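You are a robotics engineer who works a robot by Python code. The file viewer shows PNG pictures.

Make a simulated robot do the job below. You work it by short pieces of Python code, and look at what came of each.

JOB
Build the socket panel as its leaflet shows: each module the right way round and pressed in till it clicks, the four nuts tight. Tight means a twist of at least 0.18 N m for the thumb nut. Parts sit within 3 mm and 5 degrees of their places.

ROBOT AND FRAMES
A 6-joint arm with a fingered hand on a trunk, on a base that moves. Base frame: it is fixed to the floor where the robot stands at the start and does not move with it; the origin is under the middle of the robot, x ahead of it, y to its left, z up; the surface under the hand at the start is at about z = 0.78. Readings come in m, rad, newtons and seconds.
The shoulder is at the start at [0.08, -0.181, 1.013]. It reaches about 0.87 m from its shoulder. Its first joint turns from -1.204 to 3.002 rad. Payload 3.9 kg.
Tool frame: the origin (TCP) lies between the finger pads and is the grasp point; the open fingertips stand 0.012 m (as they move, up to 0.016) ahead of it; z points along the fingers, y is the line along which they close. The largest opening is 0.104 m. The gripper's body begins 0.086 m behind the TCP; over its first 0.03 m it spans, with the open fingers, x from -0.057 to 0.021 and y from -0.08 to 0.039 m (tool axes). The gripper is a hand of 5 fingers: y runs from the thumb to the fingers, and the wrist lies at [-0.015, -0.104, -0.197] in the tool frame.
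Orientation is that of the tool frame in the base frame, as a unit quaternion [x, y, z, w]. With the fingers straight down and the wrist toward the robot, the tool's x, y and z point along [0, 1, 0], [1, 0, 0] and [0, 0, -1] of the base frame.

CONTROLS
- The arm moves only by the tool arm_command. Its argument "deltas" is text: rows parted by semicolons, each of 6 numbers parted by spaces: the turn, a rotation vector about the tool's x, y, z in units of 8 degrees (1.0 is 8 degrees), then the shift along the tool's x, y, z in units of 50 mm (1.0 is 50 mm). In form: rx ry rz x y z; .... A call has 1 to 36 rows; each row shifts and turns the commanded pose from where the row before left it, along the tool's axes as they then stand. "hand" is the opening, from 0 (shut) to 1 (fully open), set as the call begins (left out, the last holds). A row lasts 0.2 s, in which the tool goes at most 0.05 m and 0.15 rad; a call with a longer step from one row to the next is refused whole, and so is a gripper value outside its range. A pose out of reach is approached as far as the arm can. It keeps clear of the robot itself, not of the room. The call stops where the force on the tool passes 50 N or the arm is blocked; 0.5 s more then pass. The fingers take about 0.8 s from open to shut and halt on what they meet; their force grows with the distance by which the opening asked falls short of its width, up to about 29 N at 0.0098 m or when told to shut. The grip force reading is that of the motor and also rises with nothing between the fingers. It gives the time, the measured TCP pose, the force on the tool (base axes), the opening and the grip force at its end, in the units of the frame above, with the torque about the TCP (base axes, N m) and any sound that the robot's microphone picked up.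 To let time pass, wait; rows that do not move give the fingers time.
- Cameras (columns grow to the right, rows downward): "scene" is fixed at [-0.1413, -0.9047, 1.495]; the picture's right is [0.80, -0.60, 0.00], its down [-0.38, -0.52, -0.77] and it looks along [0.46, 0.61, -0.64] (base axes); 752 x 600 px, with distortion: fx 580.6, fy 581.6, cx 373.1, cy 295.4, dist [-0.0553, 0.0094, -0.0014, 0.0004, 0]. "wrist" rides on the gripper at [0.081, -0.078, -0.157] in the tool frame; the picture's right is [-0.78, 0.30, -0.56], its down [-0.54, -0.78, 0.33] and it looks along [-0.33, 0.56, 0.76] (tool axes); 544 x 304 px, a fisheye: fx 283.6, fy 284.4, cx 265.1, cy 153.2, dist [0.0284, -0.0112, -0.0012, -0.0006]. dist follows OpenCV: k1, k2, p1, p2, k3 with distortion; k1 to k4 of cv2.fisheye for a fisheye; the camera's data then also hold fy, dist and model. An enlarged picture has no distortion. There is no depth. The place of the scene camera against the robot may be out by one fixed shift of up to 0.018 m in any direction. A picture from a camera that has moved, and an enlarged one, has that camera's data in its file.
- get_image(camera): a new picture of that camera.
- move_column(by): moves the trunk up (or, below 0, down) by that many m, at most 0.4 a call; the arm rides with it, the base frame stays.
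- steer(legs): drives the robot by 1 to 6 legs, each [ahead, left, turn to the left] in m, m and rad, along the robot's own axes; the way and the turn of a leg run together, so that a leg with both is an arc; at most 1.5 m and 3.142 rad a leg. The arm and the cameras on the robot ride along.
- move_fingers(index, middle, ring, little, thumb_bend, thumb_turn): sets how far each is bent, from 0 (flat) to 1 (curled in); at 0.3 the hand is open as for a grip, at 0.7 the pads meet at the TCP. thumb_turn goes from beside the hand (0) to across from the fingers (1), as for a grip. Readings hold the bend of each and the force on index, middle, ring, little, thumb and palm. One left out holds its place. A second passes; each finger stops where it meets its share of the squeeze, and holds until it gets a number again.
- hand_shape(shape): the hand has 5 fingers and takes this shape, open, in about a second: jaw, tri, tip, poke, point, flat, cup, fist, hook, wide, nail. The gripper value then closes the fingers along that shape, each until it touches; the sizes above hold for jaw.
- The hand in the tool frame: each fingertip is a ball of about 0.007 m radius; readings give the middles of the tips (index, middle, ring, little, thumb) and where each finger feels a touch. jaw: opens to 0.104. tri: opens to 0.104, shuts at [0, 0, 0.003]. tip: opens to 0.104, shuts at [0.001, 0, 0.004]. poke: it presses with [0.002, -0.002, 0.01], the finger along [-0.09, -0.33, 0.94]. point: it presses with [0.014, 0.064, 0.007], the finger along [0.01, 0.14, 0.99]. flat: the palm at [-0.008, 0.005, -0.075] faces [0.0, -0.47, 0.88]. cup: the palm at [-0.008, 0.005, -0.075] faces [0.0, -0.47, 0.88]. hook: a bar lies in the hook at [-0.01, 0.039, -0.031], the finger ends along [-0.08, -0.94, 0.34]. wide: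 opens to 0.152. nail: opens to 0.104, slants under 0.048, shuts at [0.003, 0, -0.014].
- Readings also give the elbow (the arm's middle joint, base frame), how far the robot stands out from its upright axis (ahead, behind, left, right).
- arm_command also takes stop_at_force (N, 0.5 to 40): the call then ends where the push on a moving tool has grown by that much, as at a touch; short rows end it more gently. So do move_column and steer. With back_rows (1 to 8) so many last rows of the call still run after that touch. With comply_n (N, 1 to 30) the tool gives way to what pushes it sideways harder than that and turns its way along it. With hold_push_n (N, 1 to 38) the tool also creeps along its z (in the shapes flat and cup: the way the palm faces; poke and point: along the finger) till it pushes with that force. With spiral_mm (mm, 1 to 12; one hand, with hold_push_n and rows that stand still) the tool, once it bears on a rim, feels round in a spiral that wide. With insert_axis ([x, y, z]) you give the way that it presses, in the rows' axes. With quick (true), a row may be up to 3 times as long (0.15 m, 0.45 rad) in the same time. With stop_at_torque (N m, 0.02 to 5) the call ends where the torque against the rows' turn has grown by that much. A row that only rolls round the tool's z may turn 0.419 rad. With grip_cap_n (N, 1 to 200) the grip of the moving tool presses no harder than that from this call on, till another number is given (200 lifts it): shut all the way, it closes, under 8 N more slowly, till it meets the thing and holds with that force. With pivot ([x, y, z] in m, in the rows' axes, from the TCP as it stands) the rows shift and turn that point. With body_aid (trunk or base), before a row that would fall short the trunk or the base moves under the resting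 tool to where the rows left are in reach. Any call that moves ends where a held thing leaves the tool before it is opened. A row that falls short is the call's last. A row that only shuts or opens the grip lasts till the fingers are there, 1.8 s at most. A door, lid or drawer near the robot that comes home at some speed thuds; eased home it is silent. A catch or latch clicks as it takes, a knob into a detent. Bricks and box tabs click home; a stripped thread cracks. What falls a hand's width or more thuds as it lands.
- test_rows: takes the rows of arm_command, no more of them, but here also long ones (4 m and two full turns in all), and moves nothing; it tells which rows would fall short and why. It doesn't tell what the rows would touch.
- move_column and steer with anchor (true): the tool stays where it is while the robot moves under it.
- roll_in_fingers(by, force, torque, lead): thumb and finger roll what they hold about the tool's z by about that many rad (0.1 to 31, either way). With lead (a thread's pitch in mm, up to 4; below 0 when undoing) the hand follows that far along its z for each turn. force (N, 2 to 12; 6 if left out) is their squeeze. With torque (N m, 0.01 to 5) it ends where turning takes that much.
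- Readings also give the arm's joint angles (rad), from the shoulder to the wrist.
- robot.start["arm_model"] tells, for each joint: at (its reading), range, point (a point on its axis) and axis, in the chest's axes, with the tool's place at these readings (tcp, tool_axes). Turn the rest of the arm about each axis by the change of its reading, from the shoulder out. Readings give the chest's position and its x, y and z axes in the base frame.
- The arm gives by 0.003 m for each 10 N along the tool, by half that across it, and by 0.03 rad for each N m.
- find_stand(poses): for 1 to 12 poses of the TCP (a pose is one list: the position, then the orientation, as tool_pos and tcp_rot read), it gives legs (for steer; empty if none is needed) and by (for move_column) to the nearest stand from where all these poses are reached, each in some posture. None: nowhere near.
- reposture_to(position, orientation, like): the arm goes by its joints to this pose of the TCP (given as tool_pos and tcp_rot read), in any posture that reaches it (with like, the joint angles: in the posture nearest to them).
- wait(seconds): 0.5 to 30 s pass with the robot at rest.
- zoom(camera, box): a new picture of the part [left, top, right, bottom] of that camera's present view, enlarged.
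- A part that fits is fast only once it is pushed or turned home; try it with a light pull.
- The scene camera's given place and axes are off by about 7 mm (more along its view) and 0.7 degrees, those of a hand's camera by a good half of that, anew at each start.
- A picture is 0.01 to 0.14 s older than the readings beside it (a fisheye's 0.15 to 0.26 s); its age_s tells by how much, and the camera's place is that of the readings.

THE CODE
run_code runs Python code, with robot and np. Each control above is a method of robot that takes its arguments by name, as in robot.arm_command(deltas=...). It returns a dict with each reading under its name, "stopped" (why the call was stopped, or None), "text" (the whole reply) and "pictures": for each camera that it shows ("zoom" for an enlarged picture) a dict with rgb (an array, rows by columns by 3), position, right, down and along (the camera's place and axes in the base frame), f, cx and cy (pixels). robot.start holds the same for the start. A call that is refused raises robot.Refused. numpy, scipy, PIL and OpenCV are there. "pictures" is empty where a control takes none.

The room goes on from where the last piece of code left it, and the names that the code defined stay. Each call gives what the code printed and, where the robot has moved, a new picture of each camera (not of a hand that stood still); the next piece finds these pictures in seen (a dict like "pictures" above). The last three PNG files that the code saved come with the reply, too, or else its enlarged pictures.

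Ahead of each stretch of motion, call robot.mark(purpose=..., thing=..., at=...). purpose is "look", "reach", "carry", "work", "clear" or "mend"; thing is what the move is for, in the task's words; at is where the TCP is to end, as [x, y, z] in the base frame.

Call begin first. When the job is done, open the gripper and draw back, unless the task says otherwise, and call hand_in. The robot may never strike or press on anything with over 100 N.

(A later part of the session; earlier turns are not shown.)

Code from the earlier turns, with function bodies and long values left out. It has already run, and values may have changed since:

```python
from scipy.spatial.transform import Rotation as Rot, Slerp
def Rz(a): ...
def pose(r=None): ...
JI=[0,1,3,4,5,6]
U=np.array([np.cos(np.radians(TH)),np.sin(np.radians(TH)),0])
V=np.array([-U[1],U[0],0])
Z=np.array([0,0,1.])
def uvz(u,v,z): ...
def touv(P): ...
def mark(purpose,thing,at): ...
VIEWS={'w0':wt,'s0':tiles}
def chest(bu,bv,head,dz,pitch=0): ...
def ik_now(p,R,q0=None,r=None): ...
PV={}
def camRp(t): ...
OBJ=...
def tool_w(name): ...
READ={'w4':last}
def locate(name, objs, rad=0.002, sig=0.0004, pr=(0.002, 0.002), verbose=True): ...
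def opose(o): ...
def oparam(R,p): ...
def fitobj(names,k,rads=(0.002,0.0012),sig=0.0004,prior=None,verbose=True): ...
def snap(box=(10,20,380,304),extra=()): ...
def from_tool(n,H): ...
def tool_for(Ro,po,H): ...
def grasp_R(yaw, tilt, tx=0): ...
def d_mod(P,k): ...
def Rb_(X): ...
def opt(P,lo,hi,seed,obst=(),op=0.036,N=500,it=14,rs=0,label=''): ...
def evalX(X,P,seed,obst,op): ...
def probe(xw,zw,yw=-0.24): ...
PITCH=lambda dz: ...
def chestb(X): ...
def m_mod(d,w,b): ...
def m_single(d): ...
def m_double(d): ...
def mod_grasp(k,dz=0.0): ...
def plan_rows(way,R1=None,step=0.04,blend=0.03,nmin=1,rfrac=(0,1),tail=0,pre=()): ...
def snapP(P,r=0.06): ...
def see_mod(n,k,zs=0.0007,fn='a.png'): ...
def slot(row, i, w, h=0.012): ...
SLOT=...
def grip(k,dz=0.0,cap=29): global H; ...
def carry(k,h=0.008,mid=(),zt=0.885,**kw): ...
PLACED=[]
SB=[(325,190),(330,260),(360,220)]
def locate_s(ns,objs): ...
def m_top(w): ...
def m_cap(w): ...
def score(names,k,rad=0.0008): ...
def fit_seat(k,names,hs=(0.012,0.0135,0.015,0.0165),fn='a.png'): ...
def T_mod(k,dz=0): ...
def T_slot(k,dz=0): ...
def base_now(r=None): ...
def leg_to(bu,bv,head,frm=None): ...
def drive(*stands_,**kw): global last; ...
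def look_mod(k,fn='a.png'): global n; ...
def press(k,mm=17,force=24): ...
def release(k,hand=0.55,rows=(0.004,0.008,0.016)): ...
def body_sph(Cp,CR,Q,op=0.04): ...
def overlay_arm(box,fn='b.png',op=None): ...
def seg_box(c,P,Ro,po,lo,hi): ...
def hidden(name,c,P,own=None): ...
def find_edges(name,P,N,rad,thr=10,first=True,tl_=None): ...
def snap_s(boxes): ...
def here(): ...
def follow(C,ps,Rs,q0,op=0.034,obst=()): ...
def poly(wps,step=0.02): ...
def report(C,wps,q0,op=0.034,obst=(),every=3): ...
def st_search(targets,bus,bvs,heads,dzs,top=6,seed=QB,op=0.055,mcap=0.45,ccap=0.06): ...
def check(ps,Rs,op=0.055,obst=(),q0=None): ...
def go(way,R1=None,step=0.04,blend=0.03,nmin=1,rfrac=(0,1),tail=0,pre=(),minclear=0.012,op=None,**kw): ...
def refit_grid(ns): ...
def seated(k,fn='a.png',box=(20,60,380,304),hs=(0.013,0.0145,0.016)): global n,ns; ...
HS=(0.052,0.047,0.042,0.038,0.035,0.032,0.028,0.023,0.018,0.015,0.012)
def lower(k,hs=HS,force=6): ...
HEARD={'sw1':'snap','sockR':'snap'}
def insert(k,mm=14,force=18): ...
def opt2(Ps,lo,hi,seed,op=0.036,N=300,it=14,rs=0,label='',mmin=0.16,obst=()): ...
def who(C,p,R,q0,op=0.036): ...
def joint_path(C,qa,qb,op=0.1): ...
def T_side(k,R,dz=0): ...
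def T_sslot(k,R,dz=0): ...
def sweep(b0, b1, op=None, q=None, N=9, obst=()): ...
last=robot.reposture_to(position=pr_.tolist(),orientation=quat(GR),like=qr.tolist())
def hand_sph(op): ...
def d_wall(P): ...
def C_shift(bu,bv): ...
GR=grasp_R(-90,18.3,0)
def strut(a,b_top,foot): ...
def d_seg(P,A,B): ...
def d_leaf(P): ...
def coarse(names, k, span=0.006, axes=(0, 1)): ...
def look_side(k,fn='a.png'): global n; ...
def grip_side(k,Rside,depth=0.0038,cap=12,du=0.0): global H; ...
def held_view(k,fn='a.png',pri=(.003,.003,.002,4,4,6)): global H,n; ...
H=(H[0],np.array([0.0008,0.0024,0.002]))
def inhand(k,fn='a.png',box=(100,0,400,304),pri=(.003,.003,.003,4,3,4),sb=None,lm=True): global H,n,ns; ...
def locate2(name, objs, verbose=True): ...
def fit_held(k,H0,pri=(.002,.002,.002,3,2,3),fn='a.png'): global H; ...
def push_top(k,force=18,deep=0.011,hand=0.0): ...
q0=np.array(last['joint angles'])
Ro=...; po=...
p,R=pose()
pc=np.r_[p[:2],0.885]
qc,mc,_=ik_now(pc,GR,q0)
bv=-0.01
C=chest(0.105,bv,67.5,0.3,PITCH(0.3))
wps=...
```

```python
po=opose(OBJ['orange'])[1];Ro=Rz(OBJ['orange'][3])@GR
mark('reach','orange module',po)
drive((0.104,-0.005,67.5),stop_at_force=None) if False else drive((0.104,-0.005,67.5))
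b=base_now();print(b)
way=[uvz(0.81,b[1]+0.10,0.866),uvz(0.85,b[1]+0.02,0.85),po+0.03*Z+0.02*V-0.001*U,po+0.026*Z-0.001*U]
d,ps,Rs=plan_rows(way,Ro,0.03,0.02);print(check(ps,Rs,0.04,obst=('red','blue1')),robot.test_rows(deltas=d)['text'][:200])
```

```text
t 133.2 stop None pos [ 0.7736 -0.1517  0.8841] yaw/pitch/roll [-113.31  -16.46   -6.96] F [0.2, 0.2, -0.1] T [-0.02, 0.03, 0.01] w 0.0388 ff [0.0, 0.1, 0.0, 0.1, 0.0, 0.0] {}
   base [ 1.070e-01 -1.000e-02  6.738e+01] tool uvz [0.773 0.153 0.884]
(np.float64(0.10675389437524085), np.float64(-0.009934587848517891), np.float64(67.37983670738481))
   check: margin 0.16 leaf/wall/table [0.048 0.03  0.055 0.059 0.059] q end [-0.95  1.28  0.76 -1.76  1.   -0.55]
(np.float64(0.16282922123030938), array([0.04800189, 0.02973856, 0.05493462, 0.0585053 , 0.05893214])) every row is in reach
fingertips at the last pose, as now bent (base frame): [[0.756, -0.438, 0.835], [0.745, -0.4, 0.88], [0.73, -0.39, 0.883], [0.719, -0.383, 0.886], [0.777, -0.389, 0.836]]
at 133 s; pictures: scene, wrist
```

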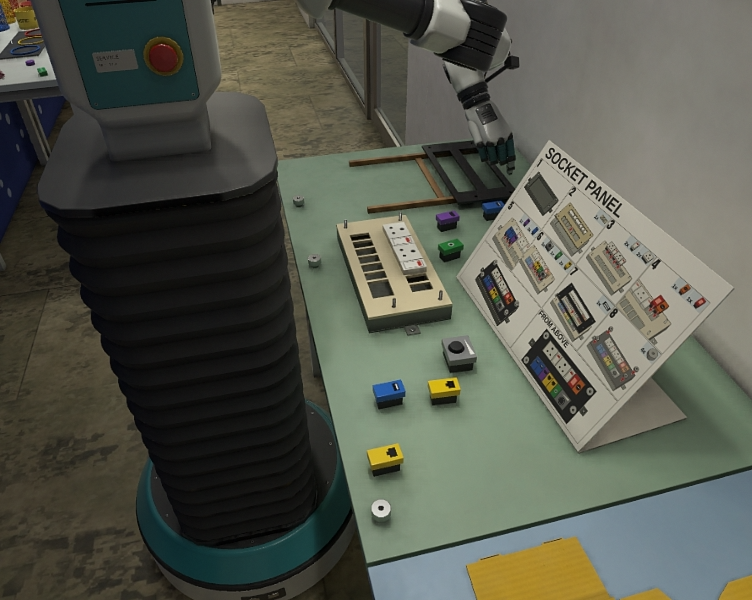

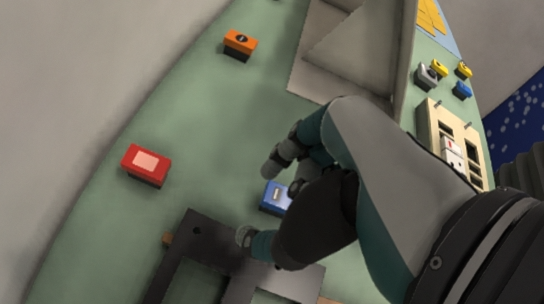

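```python
nr=snap((100,10,310,230))
way=[uvz(0.81,b[1]+0.10,0.866),uvz(0.85,b[1]+0.02,0.85),po+0.028*Z+0.02*V-0.001*U,po+0.02*Z-0.001*U]
go(way,Ro,step=0.03,blend=0.02,op=0.04)
look_side('orange')
```

```text
check: margin 0.17 leaf/wall/table [0.046 0.03  0.049] q end [-0.89  1.25  0.74 -1.81  1.01 -0.56]
t 136.5 stop None pos [ 0.7659 -0.4099  0.8324] yaw/pitch/roll [-115.05  -16.52   -7.49] F [-0.4, 0.7, 0.1] T [-0.01, 0.01, 0.03] w 0.0388 ff [0.0, 0.1, 0.1, 0.0, 0.0, 0.0] {}
   err uvz mm [-0.6  3.6  0.2] ang [ 0.15  0.15 -0.07]
  coarse [ 2.649e+01  1.200e-03 -3.300e-03]
  moved [ 1.5 -3.8 -0.5  0.3] score 24
  tool - module [-2.5  5.4 19.2] yaw -1.3
at 137 s; pictures: scene, wrist, a.png
```

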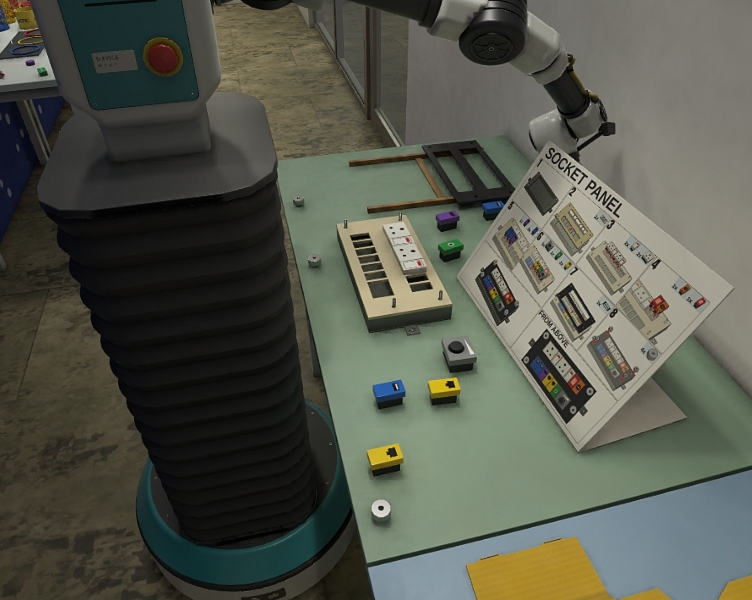

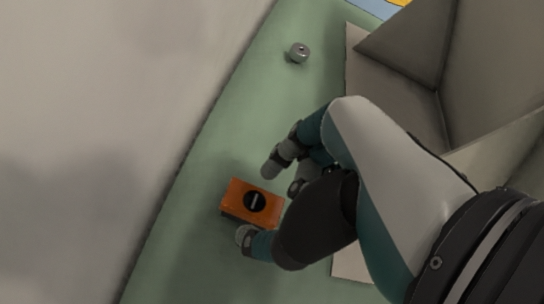

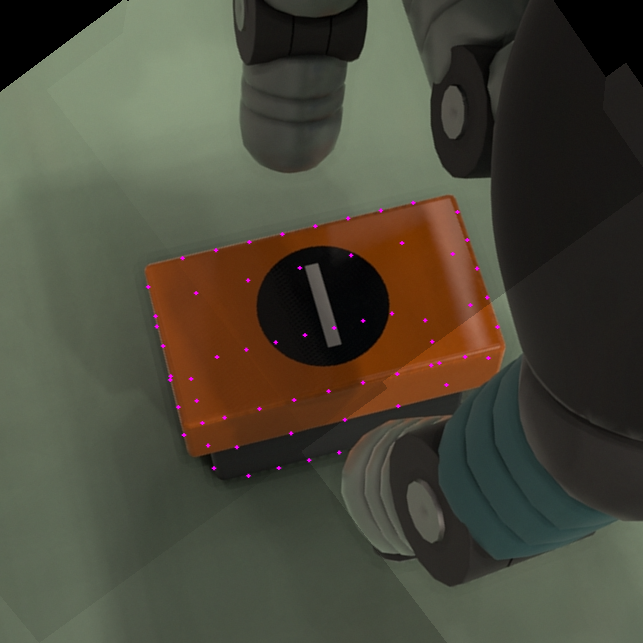

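```python
nD=snap((255,10,339,94));nback=snap((320,0,544,200))
grip_side('orange',GR)
held_view('orange')
```

```text
check: margin 0.25 leaf/wall/table [0.03  0.029 0.028] q end [-0.7   1.16  0.63 -1.97  1.04 -0.62]
t 137.9 stop None pos [ 0.7649 -0.4151  0.8125] yaw/pitch/roll [-114.63  -16.76   -7.6 ] F [0.3, 0.3, -0.5] T [0.0, -0.02, 0.0] w 0.0388 ff [0.0, 0.1, 0.0, 0.0, 0.0, 0.0] {}
   err uvz mm [-0.9  2.1  1.1] ang [-0.08 -0.03  0.1 ]
t 139.7 stop None pos [ 0.7651 -0.415   0.813 ] yaw/pitch/roll [-114.63  -16.76   -7.6 ] F [-0.3, -0.3, 0.4] T [0.0, -0.02, 0.02] w 0.018 ff [11.3, 0.0, 0.1, 0.0, 11.2, 0.1] {}
  >> ['mean force: [0.07, -0.09, 0.13]', 'touch: [[-0.0003, 0.0119, 0.004], -, -, -, [0.0007, -0.0128, 0.0033]]']
[[-0.0004, 0.0149, 0.0037], [-0.0094, -0.0035, -0.0539], [-0.0249, -0.0076, -0.0607], [-0.0362, -0.0082, -0.0671], [-0.0006, -0.0179, 0.0033]]
  coarse [ 1.79185e+01 -1.00000e-04  1.40000e-03]
fit orange [ 0.8679 -0.0967  0.8109 -0.426   1.4044 -0.5527] n 16 of 66 med 0.2
  H [ 0.6 -0.8  0.4] bottom z 0.7789 score 12
at 140 s; pictures: scene, wrist, a.png
```

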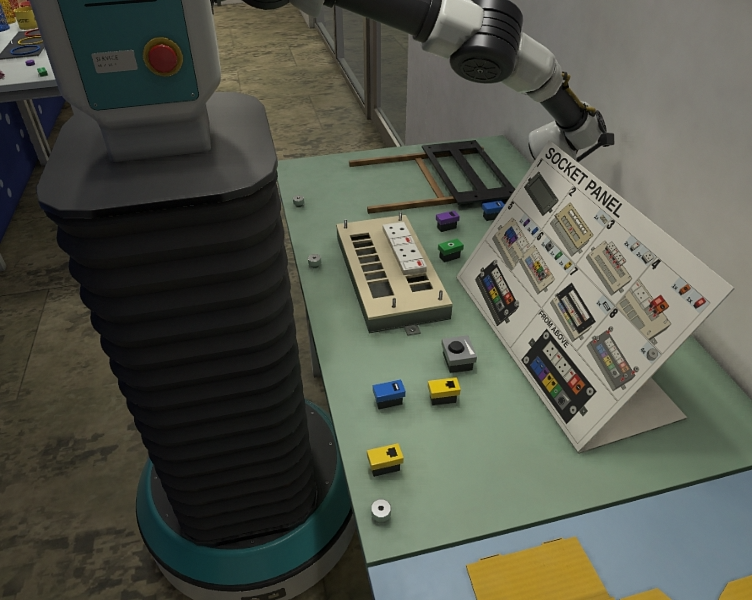

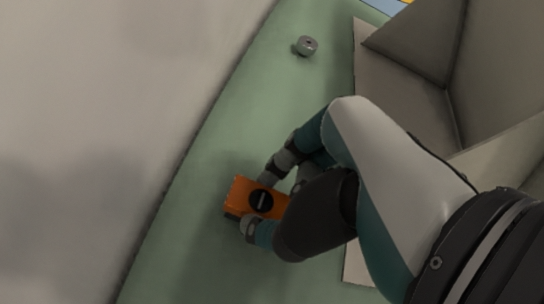

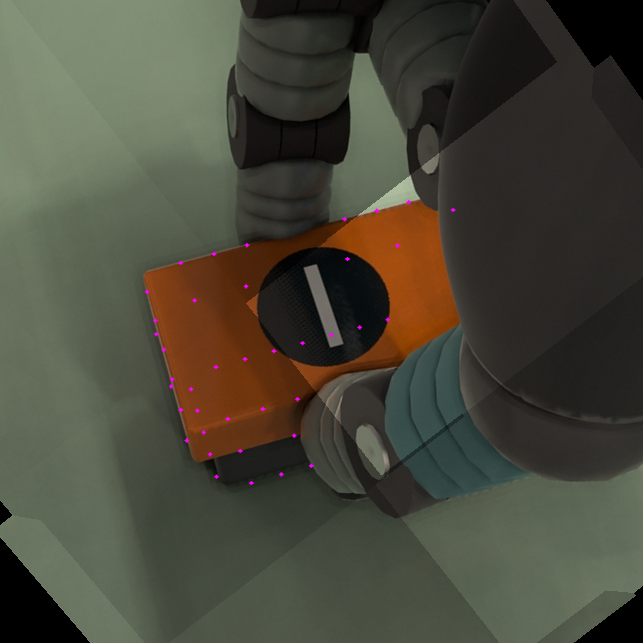

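```python
mark('carry','orange module',slot(*SLOT['orange'],0.03)[1])
p,R=here();b=base_now()
way=[p+0.018*Z+0.004*V,p+0.03*Z+0.04*V-0.003*U,uvz(0.85,b[1]+0.02,0.853),uvz(0.81,b[1]+0.10,0.872),uvz(0.773,b[1]+0.163,0.885)]
Rc=tool_for(*slot(*SLOT['orange'],0.06),H)[1];print('Rc vs GR',np.degrees(Rot.from_matrix(Rc@GR.T).as_rotvec()).round(1))
d,ps,Rs=plan_rows(way,GR,0.03,0.015);print(check(ps,Rs,0.025,obst=('red','blue1')))
go(way,GR,step=0.03,blend=0.015,op=0.025)
held_view('orange')
tgt=slot(*SLOT['orange'],0.06)[1];d=touv(tgt-opose(OBJ['orange'])[1]);b=base_now();b1=(b[0]+d[0],b[1]+d[1],b[2]);print(b1)
sweep(b,b1,N=21,obst=('green','purple','blue1'))
```

```text
Rc vs GR [-1.1  0.8 -1.3]
   check: margin 0.16 leaf/wall/table [0.042 0.029 0.04  0.066 0.062] q end [-0.18  1.19  1.1  -2.36  1.72 -0.31]
(np.float64(0.15809882829946162), array([0.04152562, 0.02873112, 0.03999233, 0.06624152, 0.06177866]))
   check: margin 0.16 leaf/wall/table [0.042 0.029 0.04 ] q end [-0.18  1.19  1.1  -2.36  1.72 -0.31]
t 143.1 stop None pos [ 0.7724 -0.1476  0.8873] yaw/pitch/roll [-113.15  -17.01   -7.17] F [0.1, -0.5, 0.5] T [0.0, 0.02, 0.01] w 0.0185 ff [11.7, 0.0, 0.1, 0.0, 11.7, 0.0] {}
  >> ['touch: [[0.001, 0.0117, 0.0044], -, -, -, [0.0004, -0.0125, 0.0036]]']
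   err uvz mm [-2.4  3.5  2.3] ang [-0.08 -0.09  0.22]
  coarse [1.43151e+01 8.00000e-04 2.00000e-04]
fit orange [ 0.7709  0.1535  0.8854 -0.3455 -0.2667 -0.0556] n 18 of 66 med 0.09
  H [ 1.1 -0.9  0.8] bottom z 0.8534 score 17
(np.float64(-0.16579725554220726), np.float64(-0.29076738167405397), np.float64(67.37983670738481))
   sweep: leaf 0.043 wall 0.131 column 0.028 [0.067, 0.071, 0.067] tool [[0.768, 0.154, 0.89], [0.632, 0.013, 0.89], [0.496, -0.127, 0.89]]
at 143 s; pictures: scene, wrist, a.png
```

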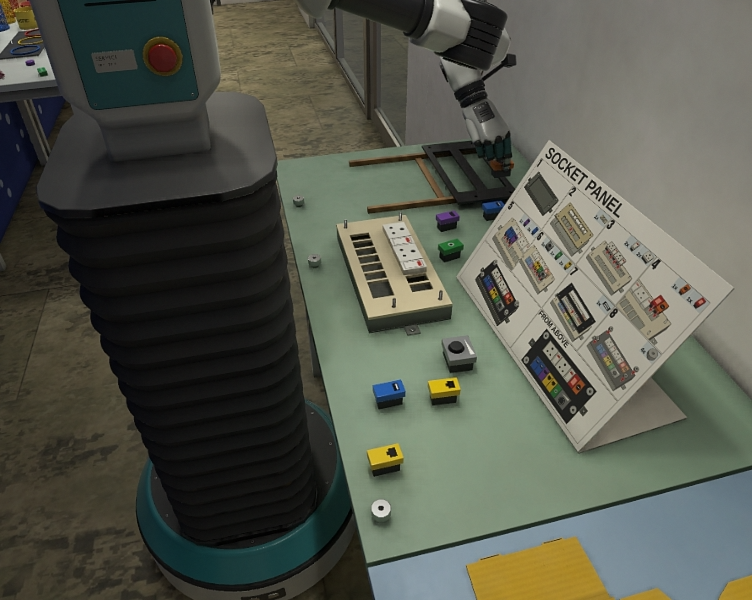

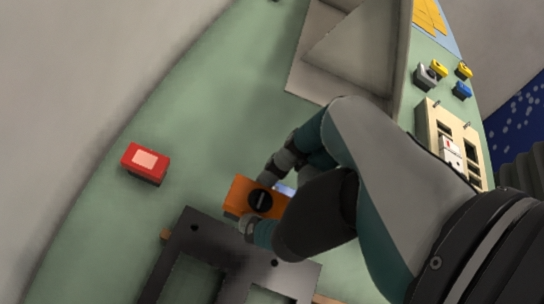

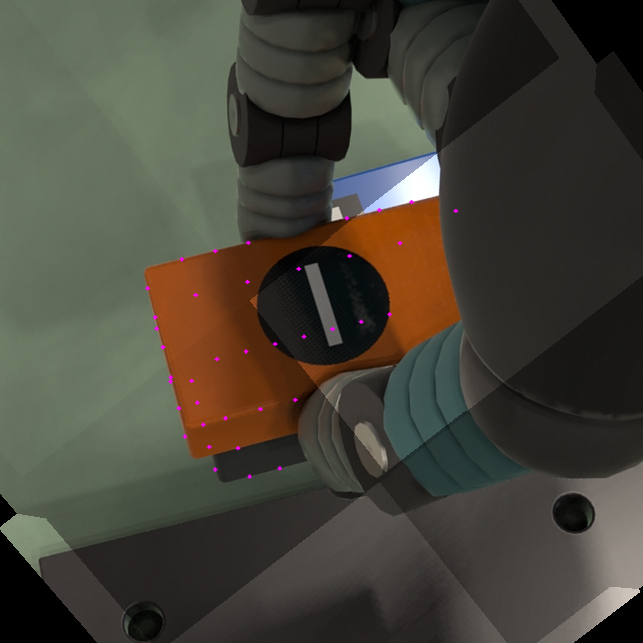

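```python
drive(b1)
n=snap((150,60,340,290));ns=snap_s(SB);OBJ['orange']=from_tool(n,H);refit_grid(ns);locate(n,['grid'],0.005)
p,R=here();pt,Rt=tool_for(*slot(*SLOT['orange'],0.038),H);print(touv(pt-p)*1000)
```

```text
t 145.9 stop None pos [ 0.4137 -0.3023  0.8863] yaw/pitch/roll [-113.02  -16.91   -7.13] F [0.0, 0.0, 0.0] T [-0.03, 0.01, 0.0] w 0.0196 ff [11.7, 0.0, 0.0, 0.0, 11.7, 0.0] {}
   base [-0.168 -0.287 67.494] tool uvz [ 0.497 -0.123  0.886]
fit grid [ 0.4632 -0.036   0.8171 -0.489 ] n 145 of 214 med 0.16
locate w69 21 0.34 [-0.1  0.4 -0.7  2.6  0.7 -2.3]
[  1.33051569  -3.56587104 -30.14257968]
at 146 s; pictures: scene, wrist, 1215_zoom.png, 1216_zoom.png, 1217_zoom.png
```

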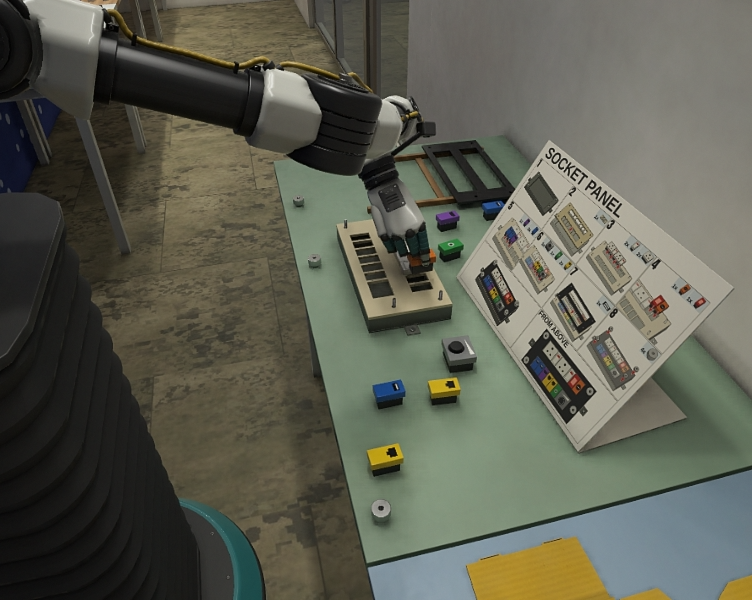

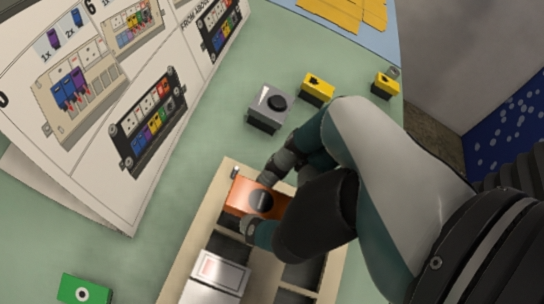

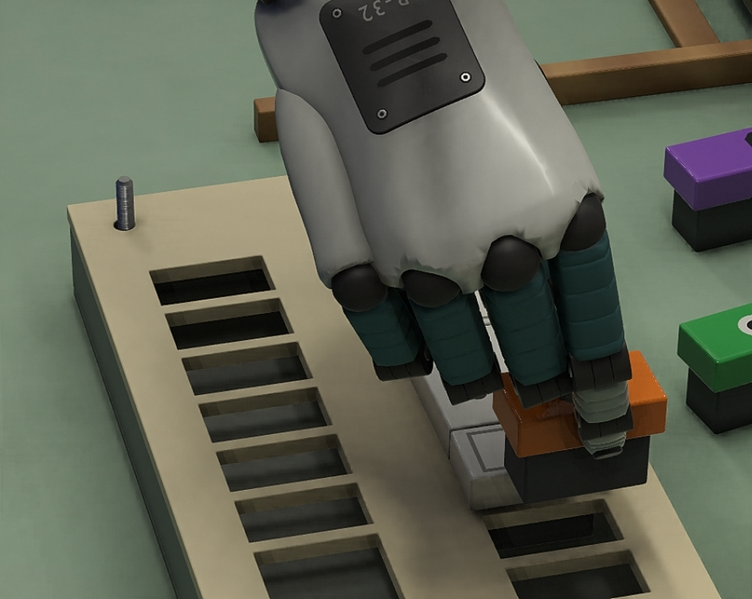

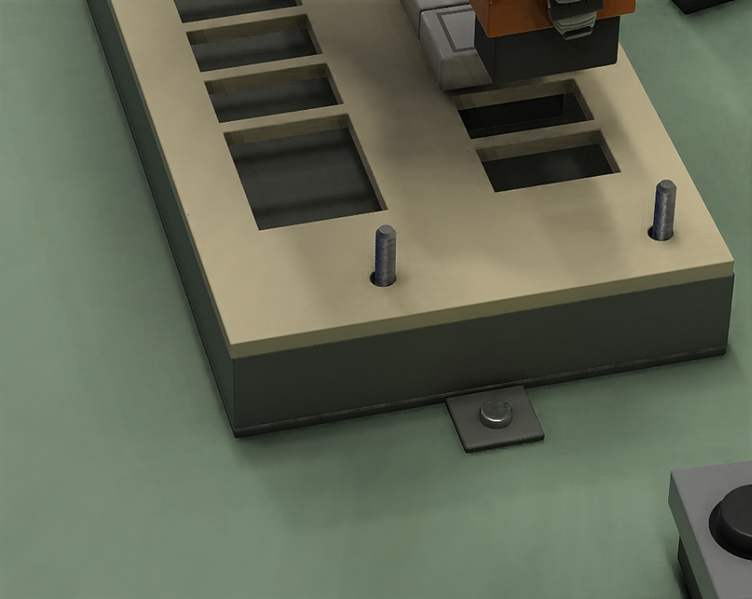

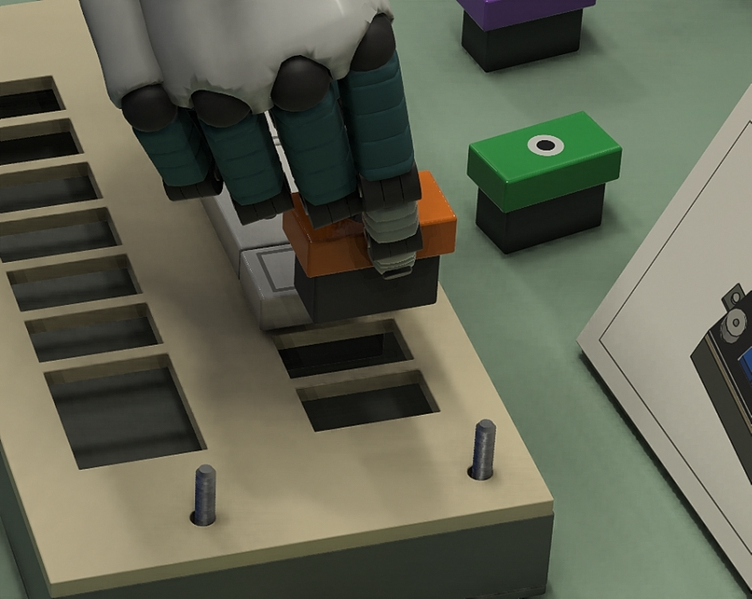

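```python
pt,Rt=tool_for(*slot(*SLOT['orange'],0.037),H)
go(pt,Rt,step=0.015,nmin=3,op=0.025)
inhand('orange',box=(150,60,340,304),pri=(.002,.002,.002,3,2,3))
```

```text
check: margin 0.29 leaf/wall/table [0.104 0.399 0.071] q end [-0.14  1.11  1.04 -2.45  1.68 -0.34]
t 147.3 stop None pos [ 0.4107 -0.3081  0.8546] yaw/pitch/roll [-113.02  -17.04   -7.04] F [0.3, -0.1, 0.1] T [-0.04, 0.05, 0.01] w 0.0196 ff [11.6, 0.0, 0.0, 0.1, 11.7, 0.1] {}
  >> ['touch: [[0.0012, 0.0117, 0.0033], -, -, -, [-0.0004, -0.0133, 0.0036]]']
   err uvz mm [-0.3 -1.   0.1] ang [-0.27 -0.06  0.31]
fit grid [ 0.4632 -0.036   0.8171 -0.4897] n 135 of 214 med 0.17
locate w71 36 1.46 [-0.2  0.4 -0.2  1.  -1.3 -0.5]
fit orange [ 0.4973 -0.1305  0.8575  1.4674 -1.3103  0.3507] n 33 of 132 med 0.45
  H [ 0.5 -2.2 -1.5] bottom - window [-1.3  -3.92  8.43] yaw,tilts [ 2.  -1.3  0.4] score 14 11
at 147 s; pictures: scene, wrist, a.png
```

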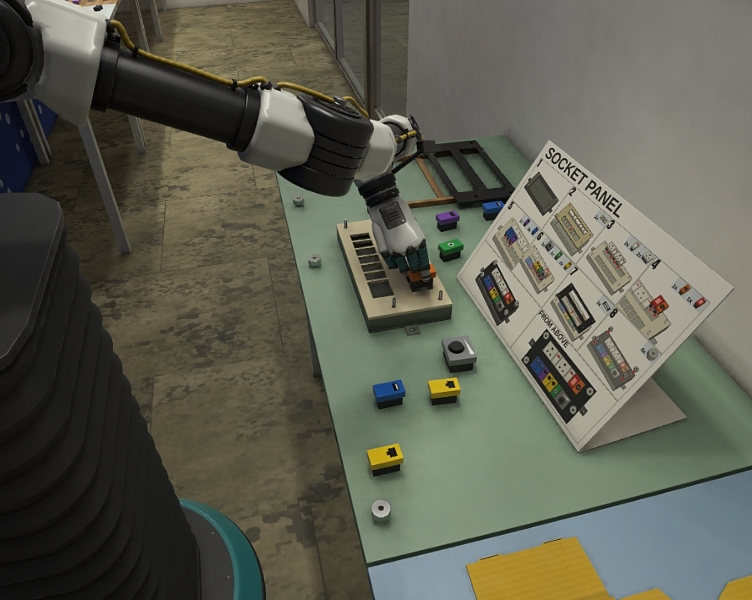

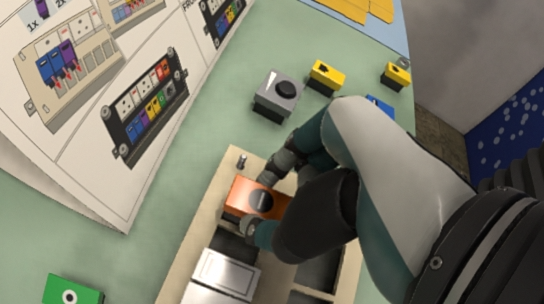

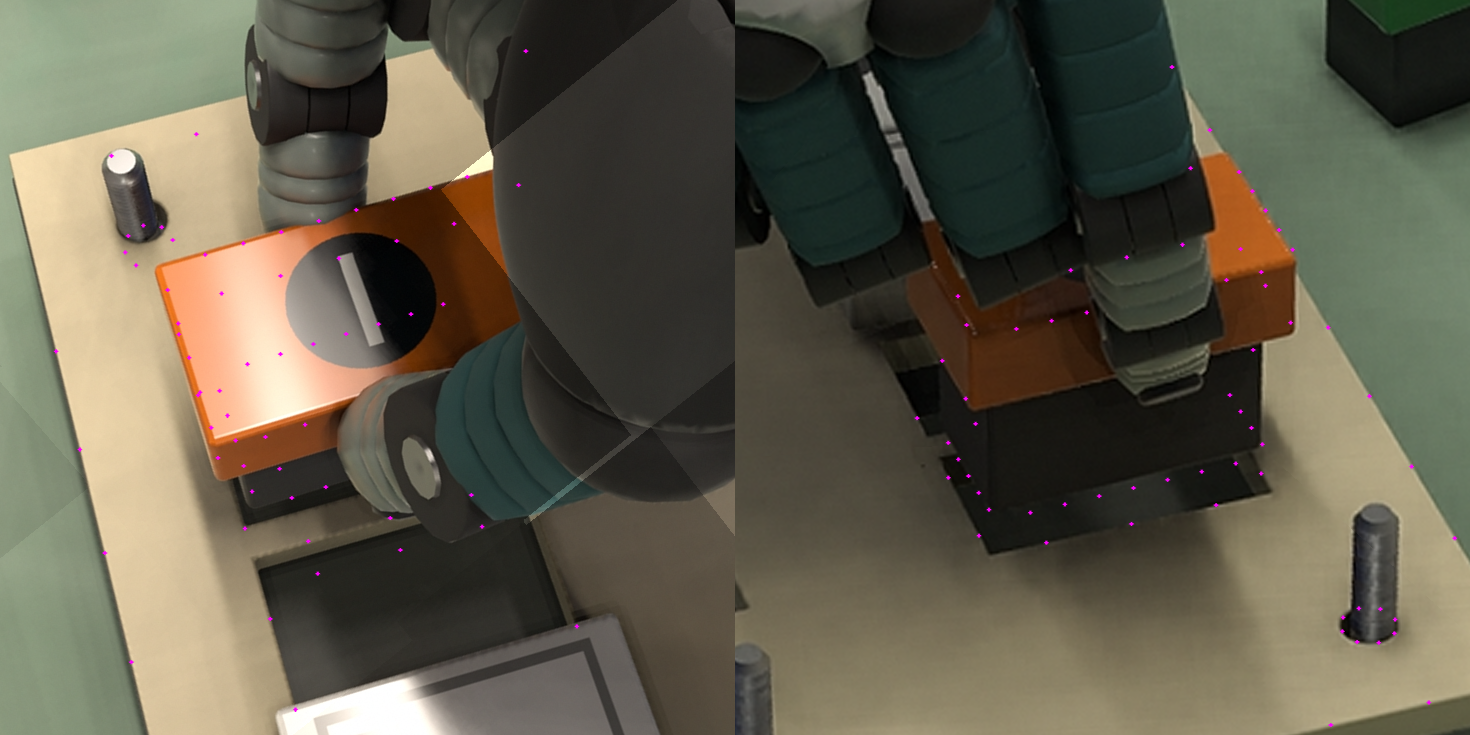

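```python
def relocate(n,objs,k=None,H0=None):
    Rc=camRp(VIEWS[n][0])[0];res=[]
    for dv in(-0.003,-0.0015,0,0.0015,0.003):
        for dz_ in(-0.001,0.001):
            PV[n]=np.r_[0,0,0,Rc.T@(dz_*Z+dv*V)]
            if k: OBJ[k]=from_tool(n,H0)
            locate(n,objs,0.0012,verbose=False,pr=(0.0015,0.003))
            if k: OBJ[k]=from_tool(n,H0)
            res.append((sum(score([n],o) for o in objs),PV[n].copy()))
    res.sort(key=lambda x:-x[0]);PV[n]=res[0][1];print('  scores',[round(r[0]) for r in res]);locate(n,objs,0.0008,pr=(0.0015,0.003))
    print('  view - reading',(touv(tool_w(n)[0]-pose(READ[n])[0])*1000).round(1))
H0=(GR.T@Rz(-0.45),np.array([1.1,-0.9,0.8])*1e-3)
relocate(n,['grid','sw2'],'orange',H0)
fit_held('orange',H0)
```

```text
scores [36, 34, 34, 31, 30, 26, 26, 26, 24, 21]
locate w71 53 1.01 [-0.1  0.1 -0.4 -0.4  2.2 -3. ]
  view - reading [0.5 1.1 1.4]
  H [ 1.8 -1.  -0.5] bottom - window [1.39 0.5  7.92] yaw,tilts [22.6 -0.1 -1.8] score 6 5
at 147 s; pictures: a.png
```

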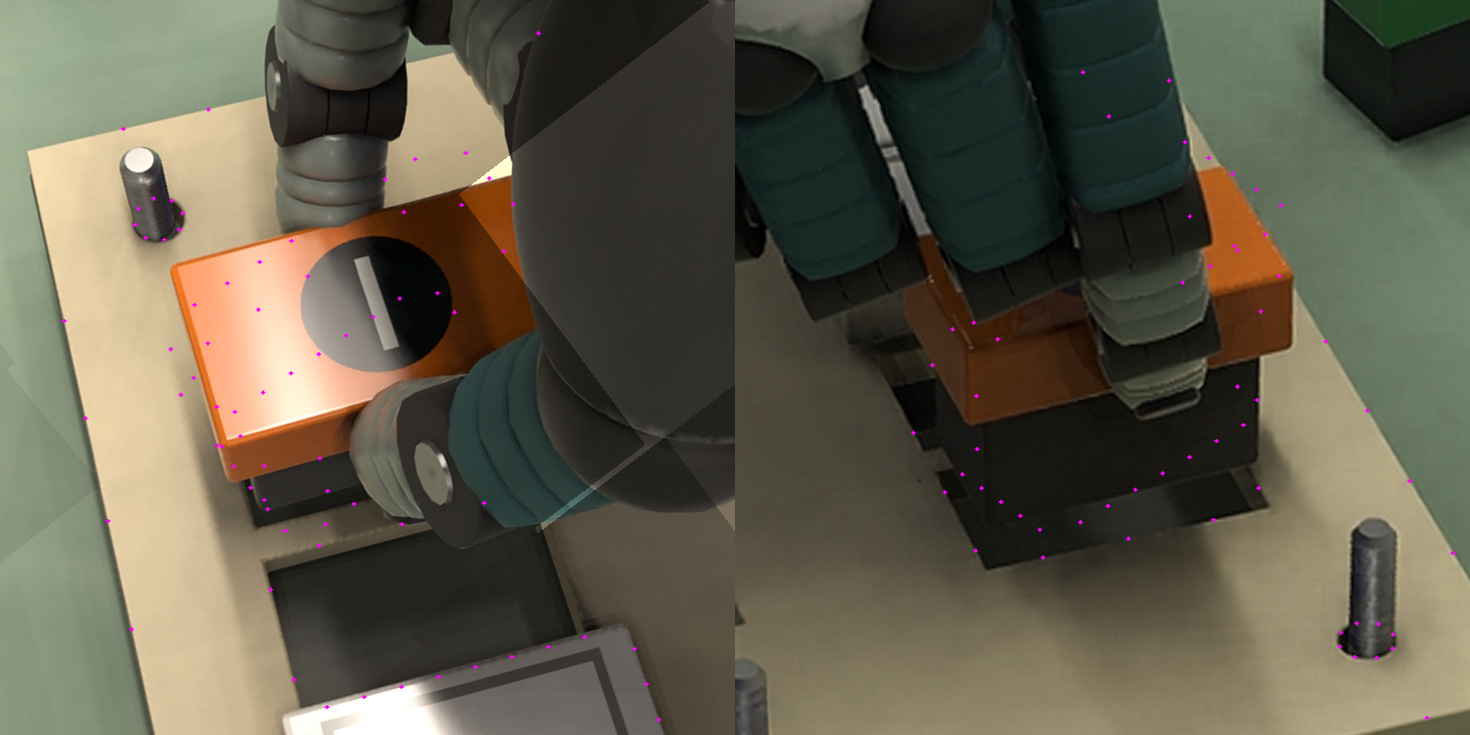

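```python
H0=(GR.T@opose(np.r_[0,0,0,-0.45])[0],np.array([1.1,-0.9,0.8])*1e-3)
relocate(n,['grid','sw2'],'orange',H0)
fit_held('orange',H0)
```

```text
scores [36, 35, 35, 31, 30, 26, 25, 25, 23, 21]
locate w71 53 0.96 [-0.1  0.1 -0.4 -0.4  2.2 -3. ]
  view - reading [0.5 1.1 1.4]
  H [ 0.7 -1.2  0.4] bottom - window [-0.96  0.17  6.75] yaw,tilts [ 1.5 -0.3  1.3] score 13 17
at 147 s; pictures: a.png
```

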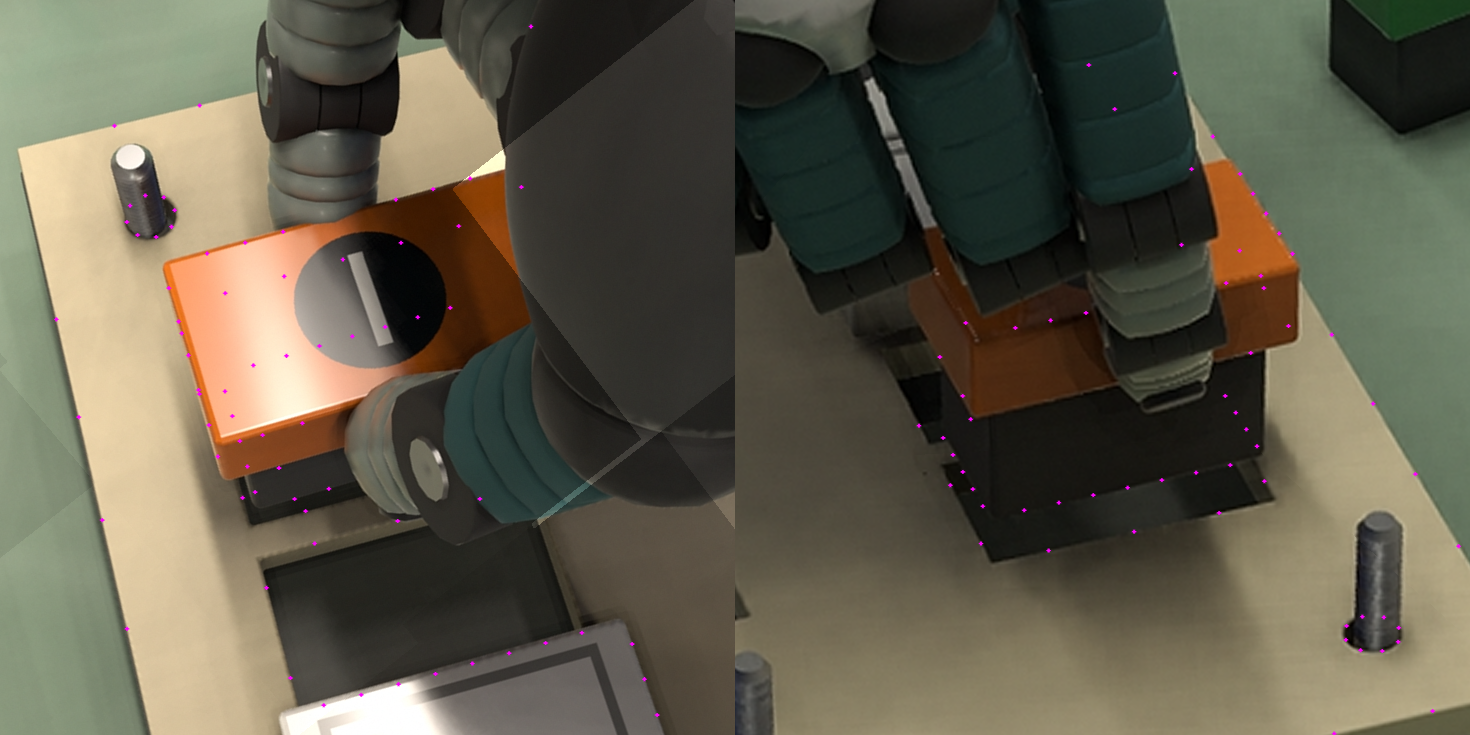

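```python
print(HS)
def blendH(Ha,Hb,w=0.5):
    return Ha[0]@Rot.from_rotvec(w*Rot.from_matrix(Ha[0].T@Hb[0]).as_rotvec()).as_matrix(),Ha[1]+(Hb[1]-Ha[1])*w
H=blendH(H,H0,0.35);OBJ['orange']=from_tool(n,H)
h=lower('orange',hs=(0.037,0.035,0.033,0.031,0.028,0.025,0.022,0.019,0.016),force=6)
```

```text
(0.052, 0.047, 0.042, 0.038, 0.035, 0.032, 0.028, 0.023, 0.018, 0.015, 0.012)
t 149.4 stop None pos [ 0.4112 -0.3071  0.8361] yaw/pitch/roll [-114.33  -17.62   -7.5 ] F [0.0, -1.3, 6.4] T [0.01, 0.04, -0.03] w 0.02 ff [13.0, 0.0, 0.0, 0.1, 12.3, 0.0] {}
  >> ['touch: [[0.001, 0.0124, 0.0042], -, -, -, [0.0008, -0.0129, 0.0026]]']
  top above grid about 18.8
at 149 s; pictures: scene, wrist
```

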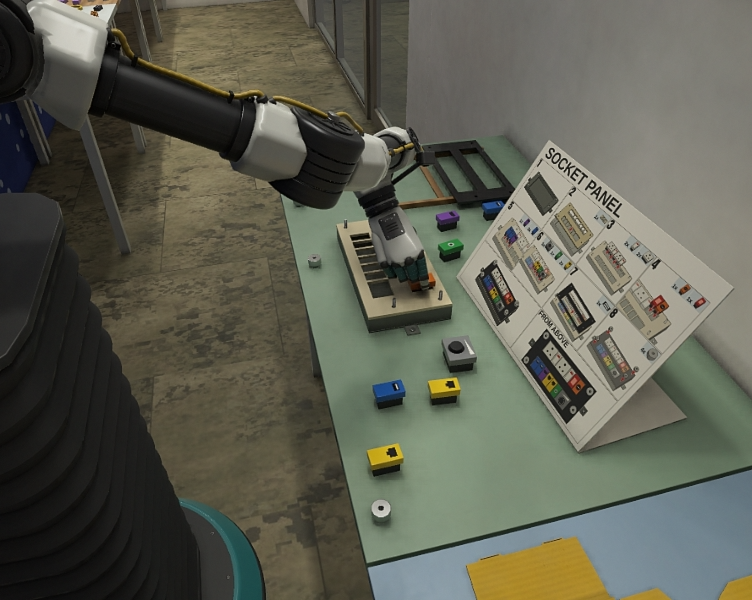

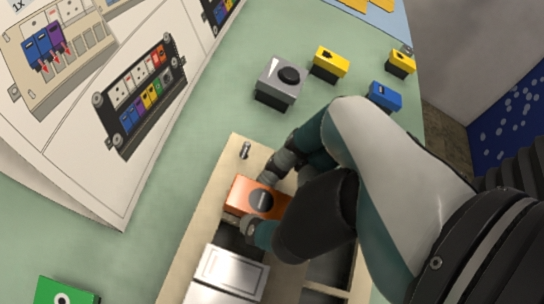

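```python
press('orange',11,11);HEARD['orange']=last.get('heard')
```

```text
t 151.5 stop stopped in row 6: the force on the tool changed by as much as was asked; the commanded pose now lies on the row's line, as far along as the tool got pos [ 0.4115 -0.3077  0.8294] yaw/pitch/roll [-114.4   -17.76   -7.9 ] F [0.4, -0.6, 2.7] T [-0.02, 0.04, -0.02] w 0.0212 ff [12.5, 0.0, 0.0, 0.0, 12.2, 0.1] {'heard': 'snap'}
  >> ['touch: [[0.0011, 0.0115, 0.0045], -, -, -, [0.0005, -0.0127, 0.0024]]', 'heard: snap', "stopped in row 6: the force on the tool changed by as much as was asked; the commanded pose now lies on the row's line, as far along as the tool got"]
  top above grid about 12.1 heard snap
at 151 s; pictures: scene, wrist
```

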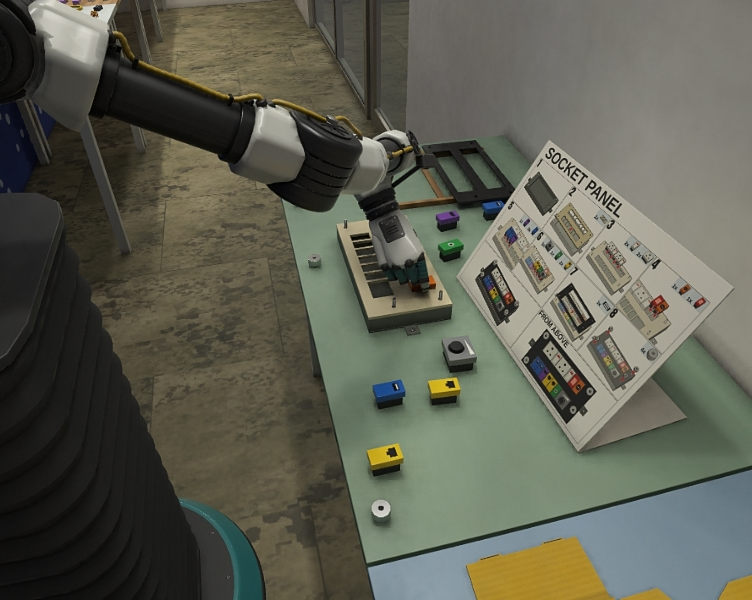

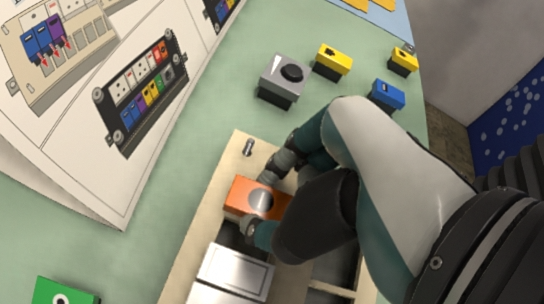

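```python
release('orange',hand=0.35,rows=(0.001,0.006,0.02,0.029))
seated('orange',box=(150,90,330,304))
print('red from the earlier view');o=OBJ['red'].copy();print(coarse([nr],'red'));fitobj(nr,'red',(0.0012,0.001),sig=0.0008,prior=(np.r_[OBJ['red'][:2],0.8118,o[3]],np.array([.01,.01,.0007,10])))
pr_=opose(OBJ['red'])[1];Rr=Rz(OBJ['red'][3])@GR;qc=np.array(last['joint angles']);b=base_now();rel=touv(pose()[0])[:2]-b[:2];print(rel)
for bv in[0.10,0.15,0.2]:
    print('bv',bv);C=chest(0.105,bv,67.5,0.3,PITCH(0.3))
    wps=[(uvz(0.105+rel[0],bv+rel[1],0.885),GR),((uvz(0.105+rel[0],bv+rel[1],0.885)+pr_+0.03*Z)/2-0.003*Z,GR),(pr_+0.028*Z+0.015*V-0.005*U,Rr),(pr_+0.02*Z,Rr),(pr_-0.0003*Z,Rr)]
    report(C,wps,qc,0.04,obst=('blue1',),every=3)
```

```text
t 153.5 stop None pos [ 0.4103 -0.308   0.8852] yaw/pitch/roll [-114.38  -17.71   -7.06] F [0.1, 0.5, 0.0] T [-0.01, 0.02, 0.0] w 0.0386 ff [0.0, 0.0, 0.1, 0.0, 0.1, 0.0] {}
fit grid [ 0.4633 -0.0358  0.8171 -0.4572] n 132 of 214 med 0.15
locate w73 28 0.6 [-0.7 -0.5 -0.7 -0.2  2.5 -0.9]
  seat orange score 43 top - window [ 0.64  0.17 13.33] yaw,tilts [0.  0.9 0.7]
red from the earlier view
(np.float64(37.381919816236746), np.float64(-0.0006000000000000016), np.float64(-0.0057))
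fit red [0.8822 0.1293 0.8117 2.6872] n 38 of 66 med 0.32
[0.66403669 0.15766459]
bv 0.1
[0.769 0.258 0.885] [-0.22  1.19  1.11 -2.33  1.71 -0.29] m 0.28 [0.213 0.13  0.102 0.115]
[0.803 0.219 0.87 ] [-0.31  1.22  1.   -2.27  1.56 -0.36] m 0.25 [0.204 0.096 0.087 0.08 ]
[0.839 0.181 0.855] [-0.33  1.21  0.84 -2.27  1.43 -0.48] m 0.26 [0.191 0.061 0.072 0.072]
[0.877 0.144 0.84 ] [-0.25  1.16  0.6  -2.33  1.28 -0.67] m 0.30 [0.178 0.026 0.056 0.069]
[0.882 0.129 0.811] [-0.09  1.08  0.39 -2.47  1.18 -0.77] m 0.09 [0.176 0.021 0.028 0.057]
min margin 0.09 min clear [0.171 0.021 0.028 0.057] max step 0.09
bv 0.15
[0.769 0.308 0.885] [-0.22  1.19  1.11 -2.33  1.71 -0.29] m 0.28 [0.247 0.131 0.102 0.156]
[0.797 0.263 0.873] [-0.38  1.25  1.04 -2.21  1.54 -0.32] m 0.22 [0.245 0.102 0.089 0.113]
[0.826 0.218 0.86 ] [-0.5   1.27  0.94 -2.12  1.39 -0.39] m 0.20 [0.233 0.073 0.077 0.082]
[0.857 0.174 0.848] [-0.55  1.25  0.8  -2.09  1.25 -0.52] m 0.22 [0.216 0.045 0.065 0.069]
[0.882 0.129 0.832] [-0.5   1.18  0.6  -2.12  1.13 -0.68] m 0.29 [0.19  0.021 0.048 0.067]
[0.882 0.129 0.811] [-0.35  1.11  0.49 -2.25  1.12 -0.74] m 0.19 [0.187 0.021 0.028 0.057]
min margin 0.19 min clear [0.187 0.021 0.028 0.057] max step 0.08
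bv 0.2
[0.769 0.358 0.885] [-0.22  1.19  1.11 -2.33  1.71 -0.29] m 0.28 [0.285 0.131 0.102 0.201]
[0.793 0.309 0.874] [-0.44  1.28  1.07 -2.16  1.52 -0.29] m 0.19 [0.283 0.106 0.091 0.153]
[0.818 0.26  0.864] [-0.63  1.33  1.   -2.02  1.34 -0.33] m 0.14 [0.281 0.082 0.081 0.111]
[0.843 0.21  0.853] [-0.76  1.33  0.9  -1.93  1.19 -0.42] m 0.14 [0.257 0.058 0.07  0.085]
[0.869 0.161 0.843] [-0.79  1.27  0.76 -1.91  1.07 -0.57] m 0.20 [0.224 0.034 0.06  0.068]
[0.882 0.129 0.822] [-0.63  1.16  0.58 -2.02  1.02 -0.71] m 0.28 [0.208 0.021 0.038 0.062]
[0.882 0.129 0.811] [-0.55  1.13  0.52 -2.08  1.02 -0.74] m 0.22 [0.205 0.021 0.028 0.057]
min margin 0.14 min clear [0.205 0.021 0.028 0.057] max step 0.08
at 153 s; pictures: scene, wrist, a.png
```

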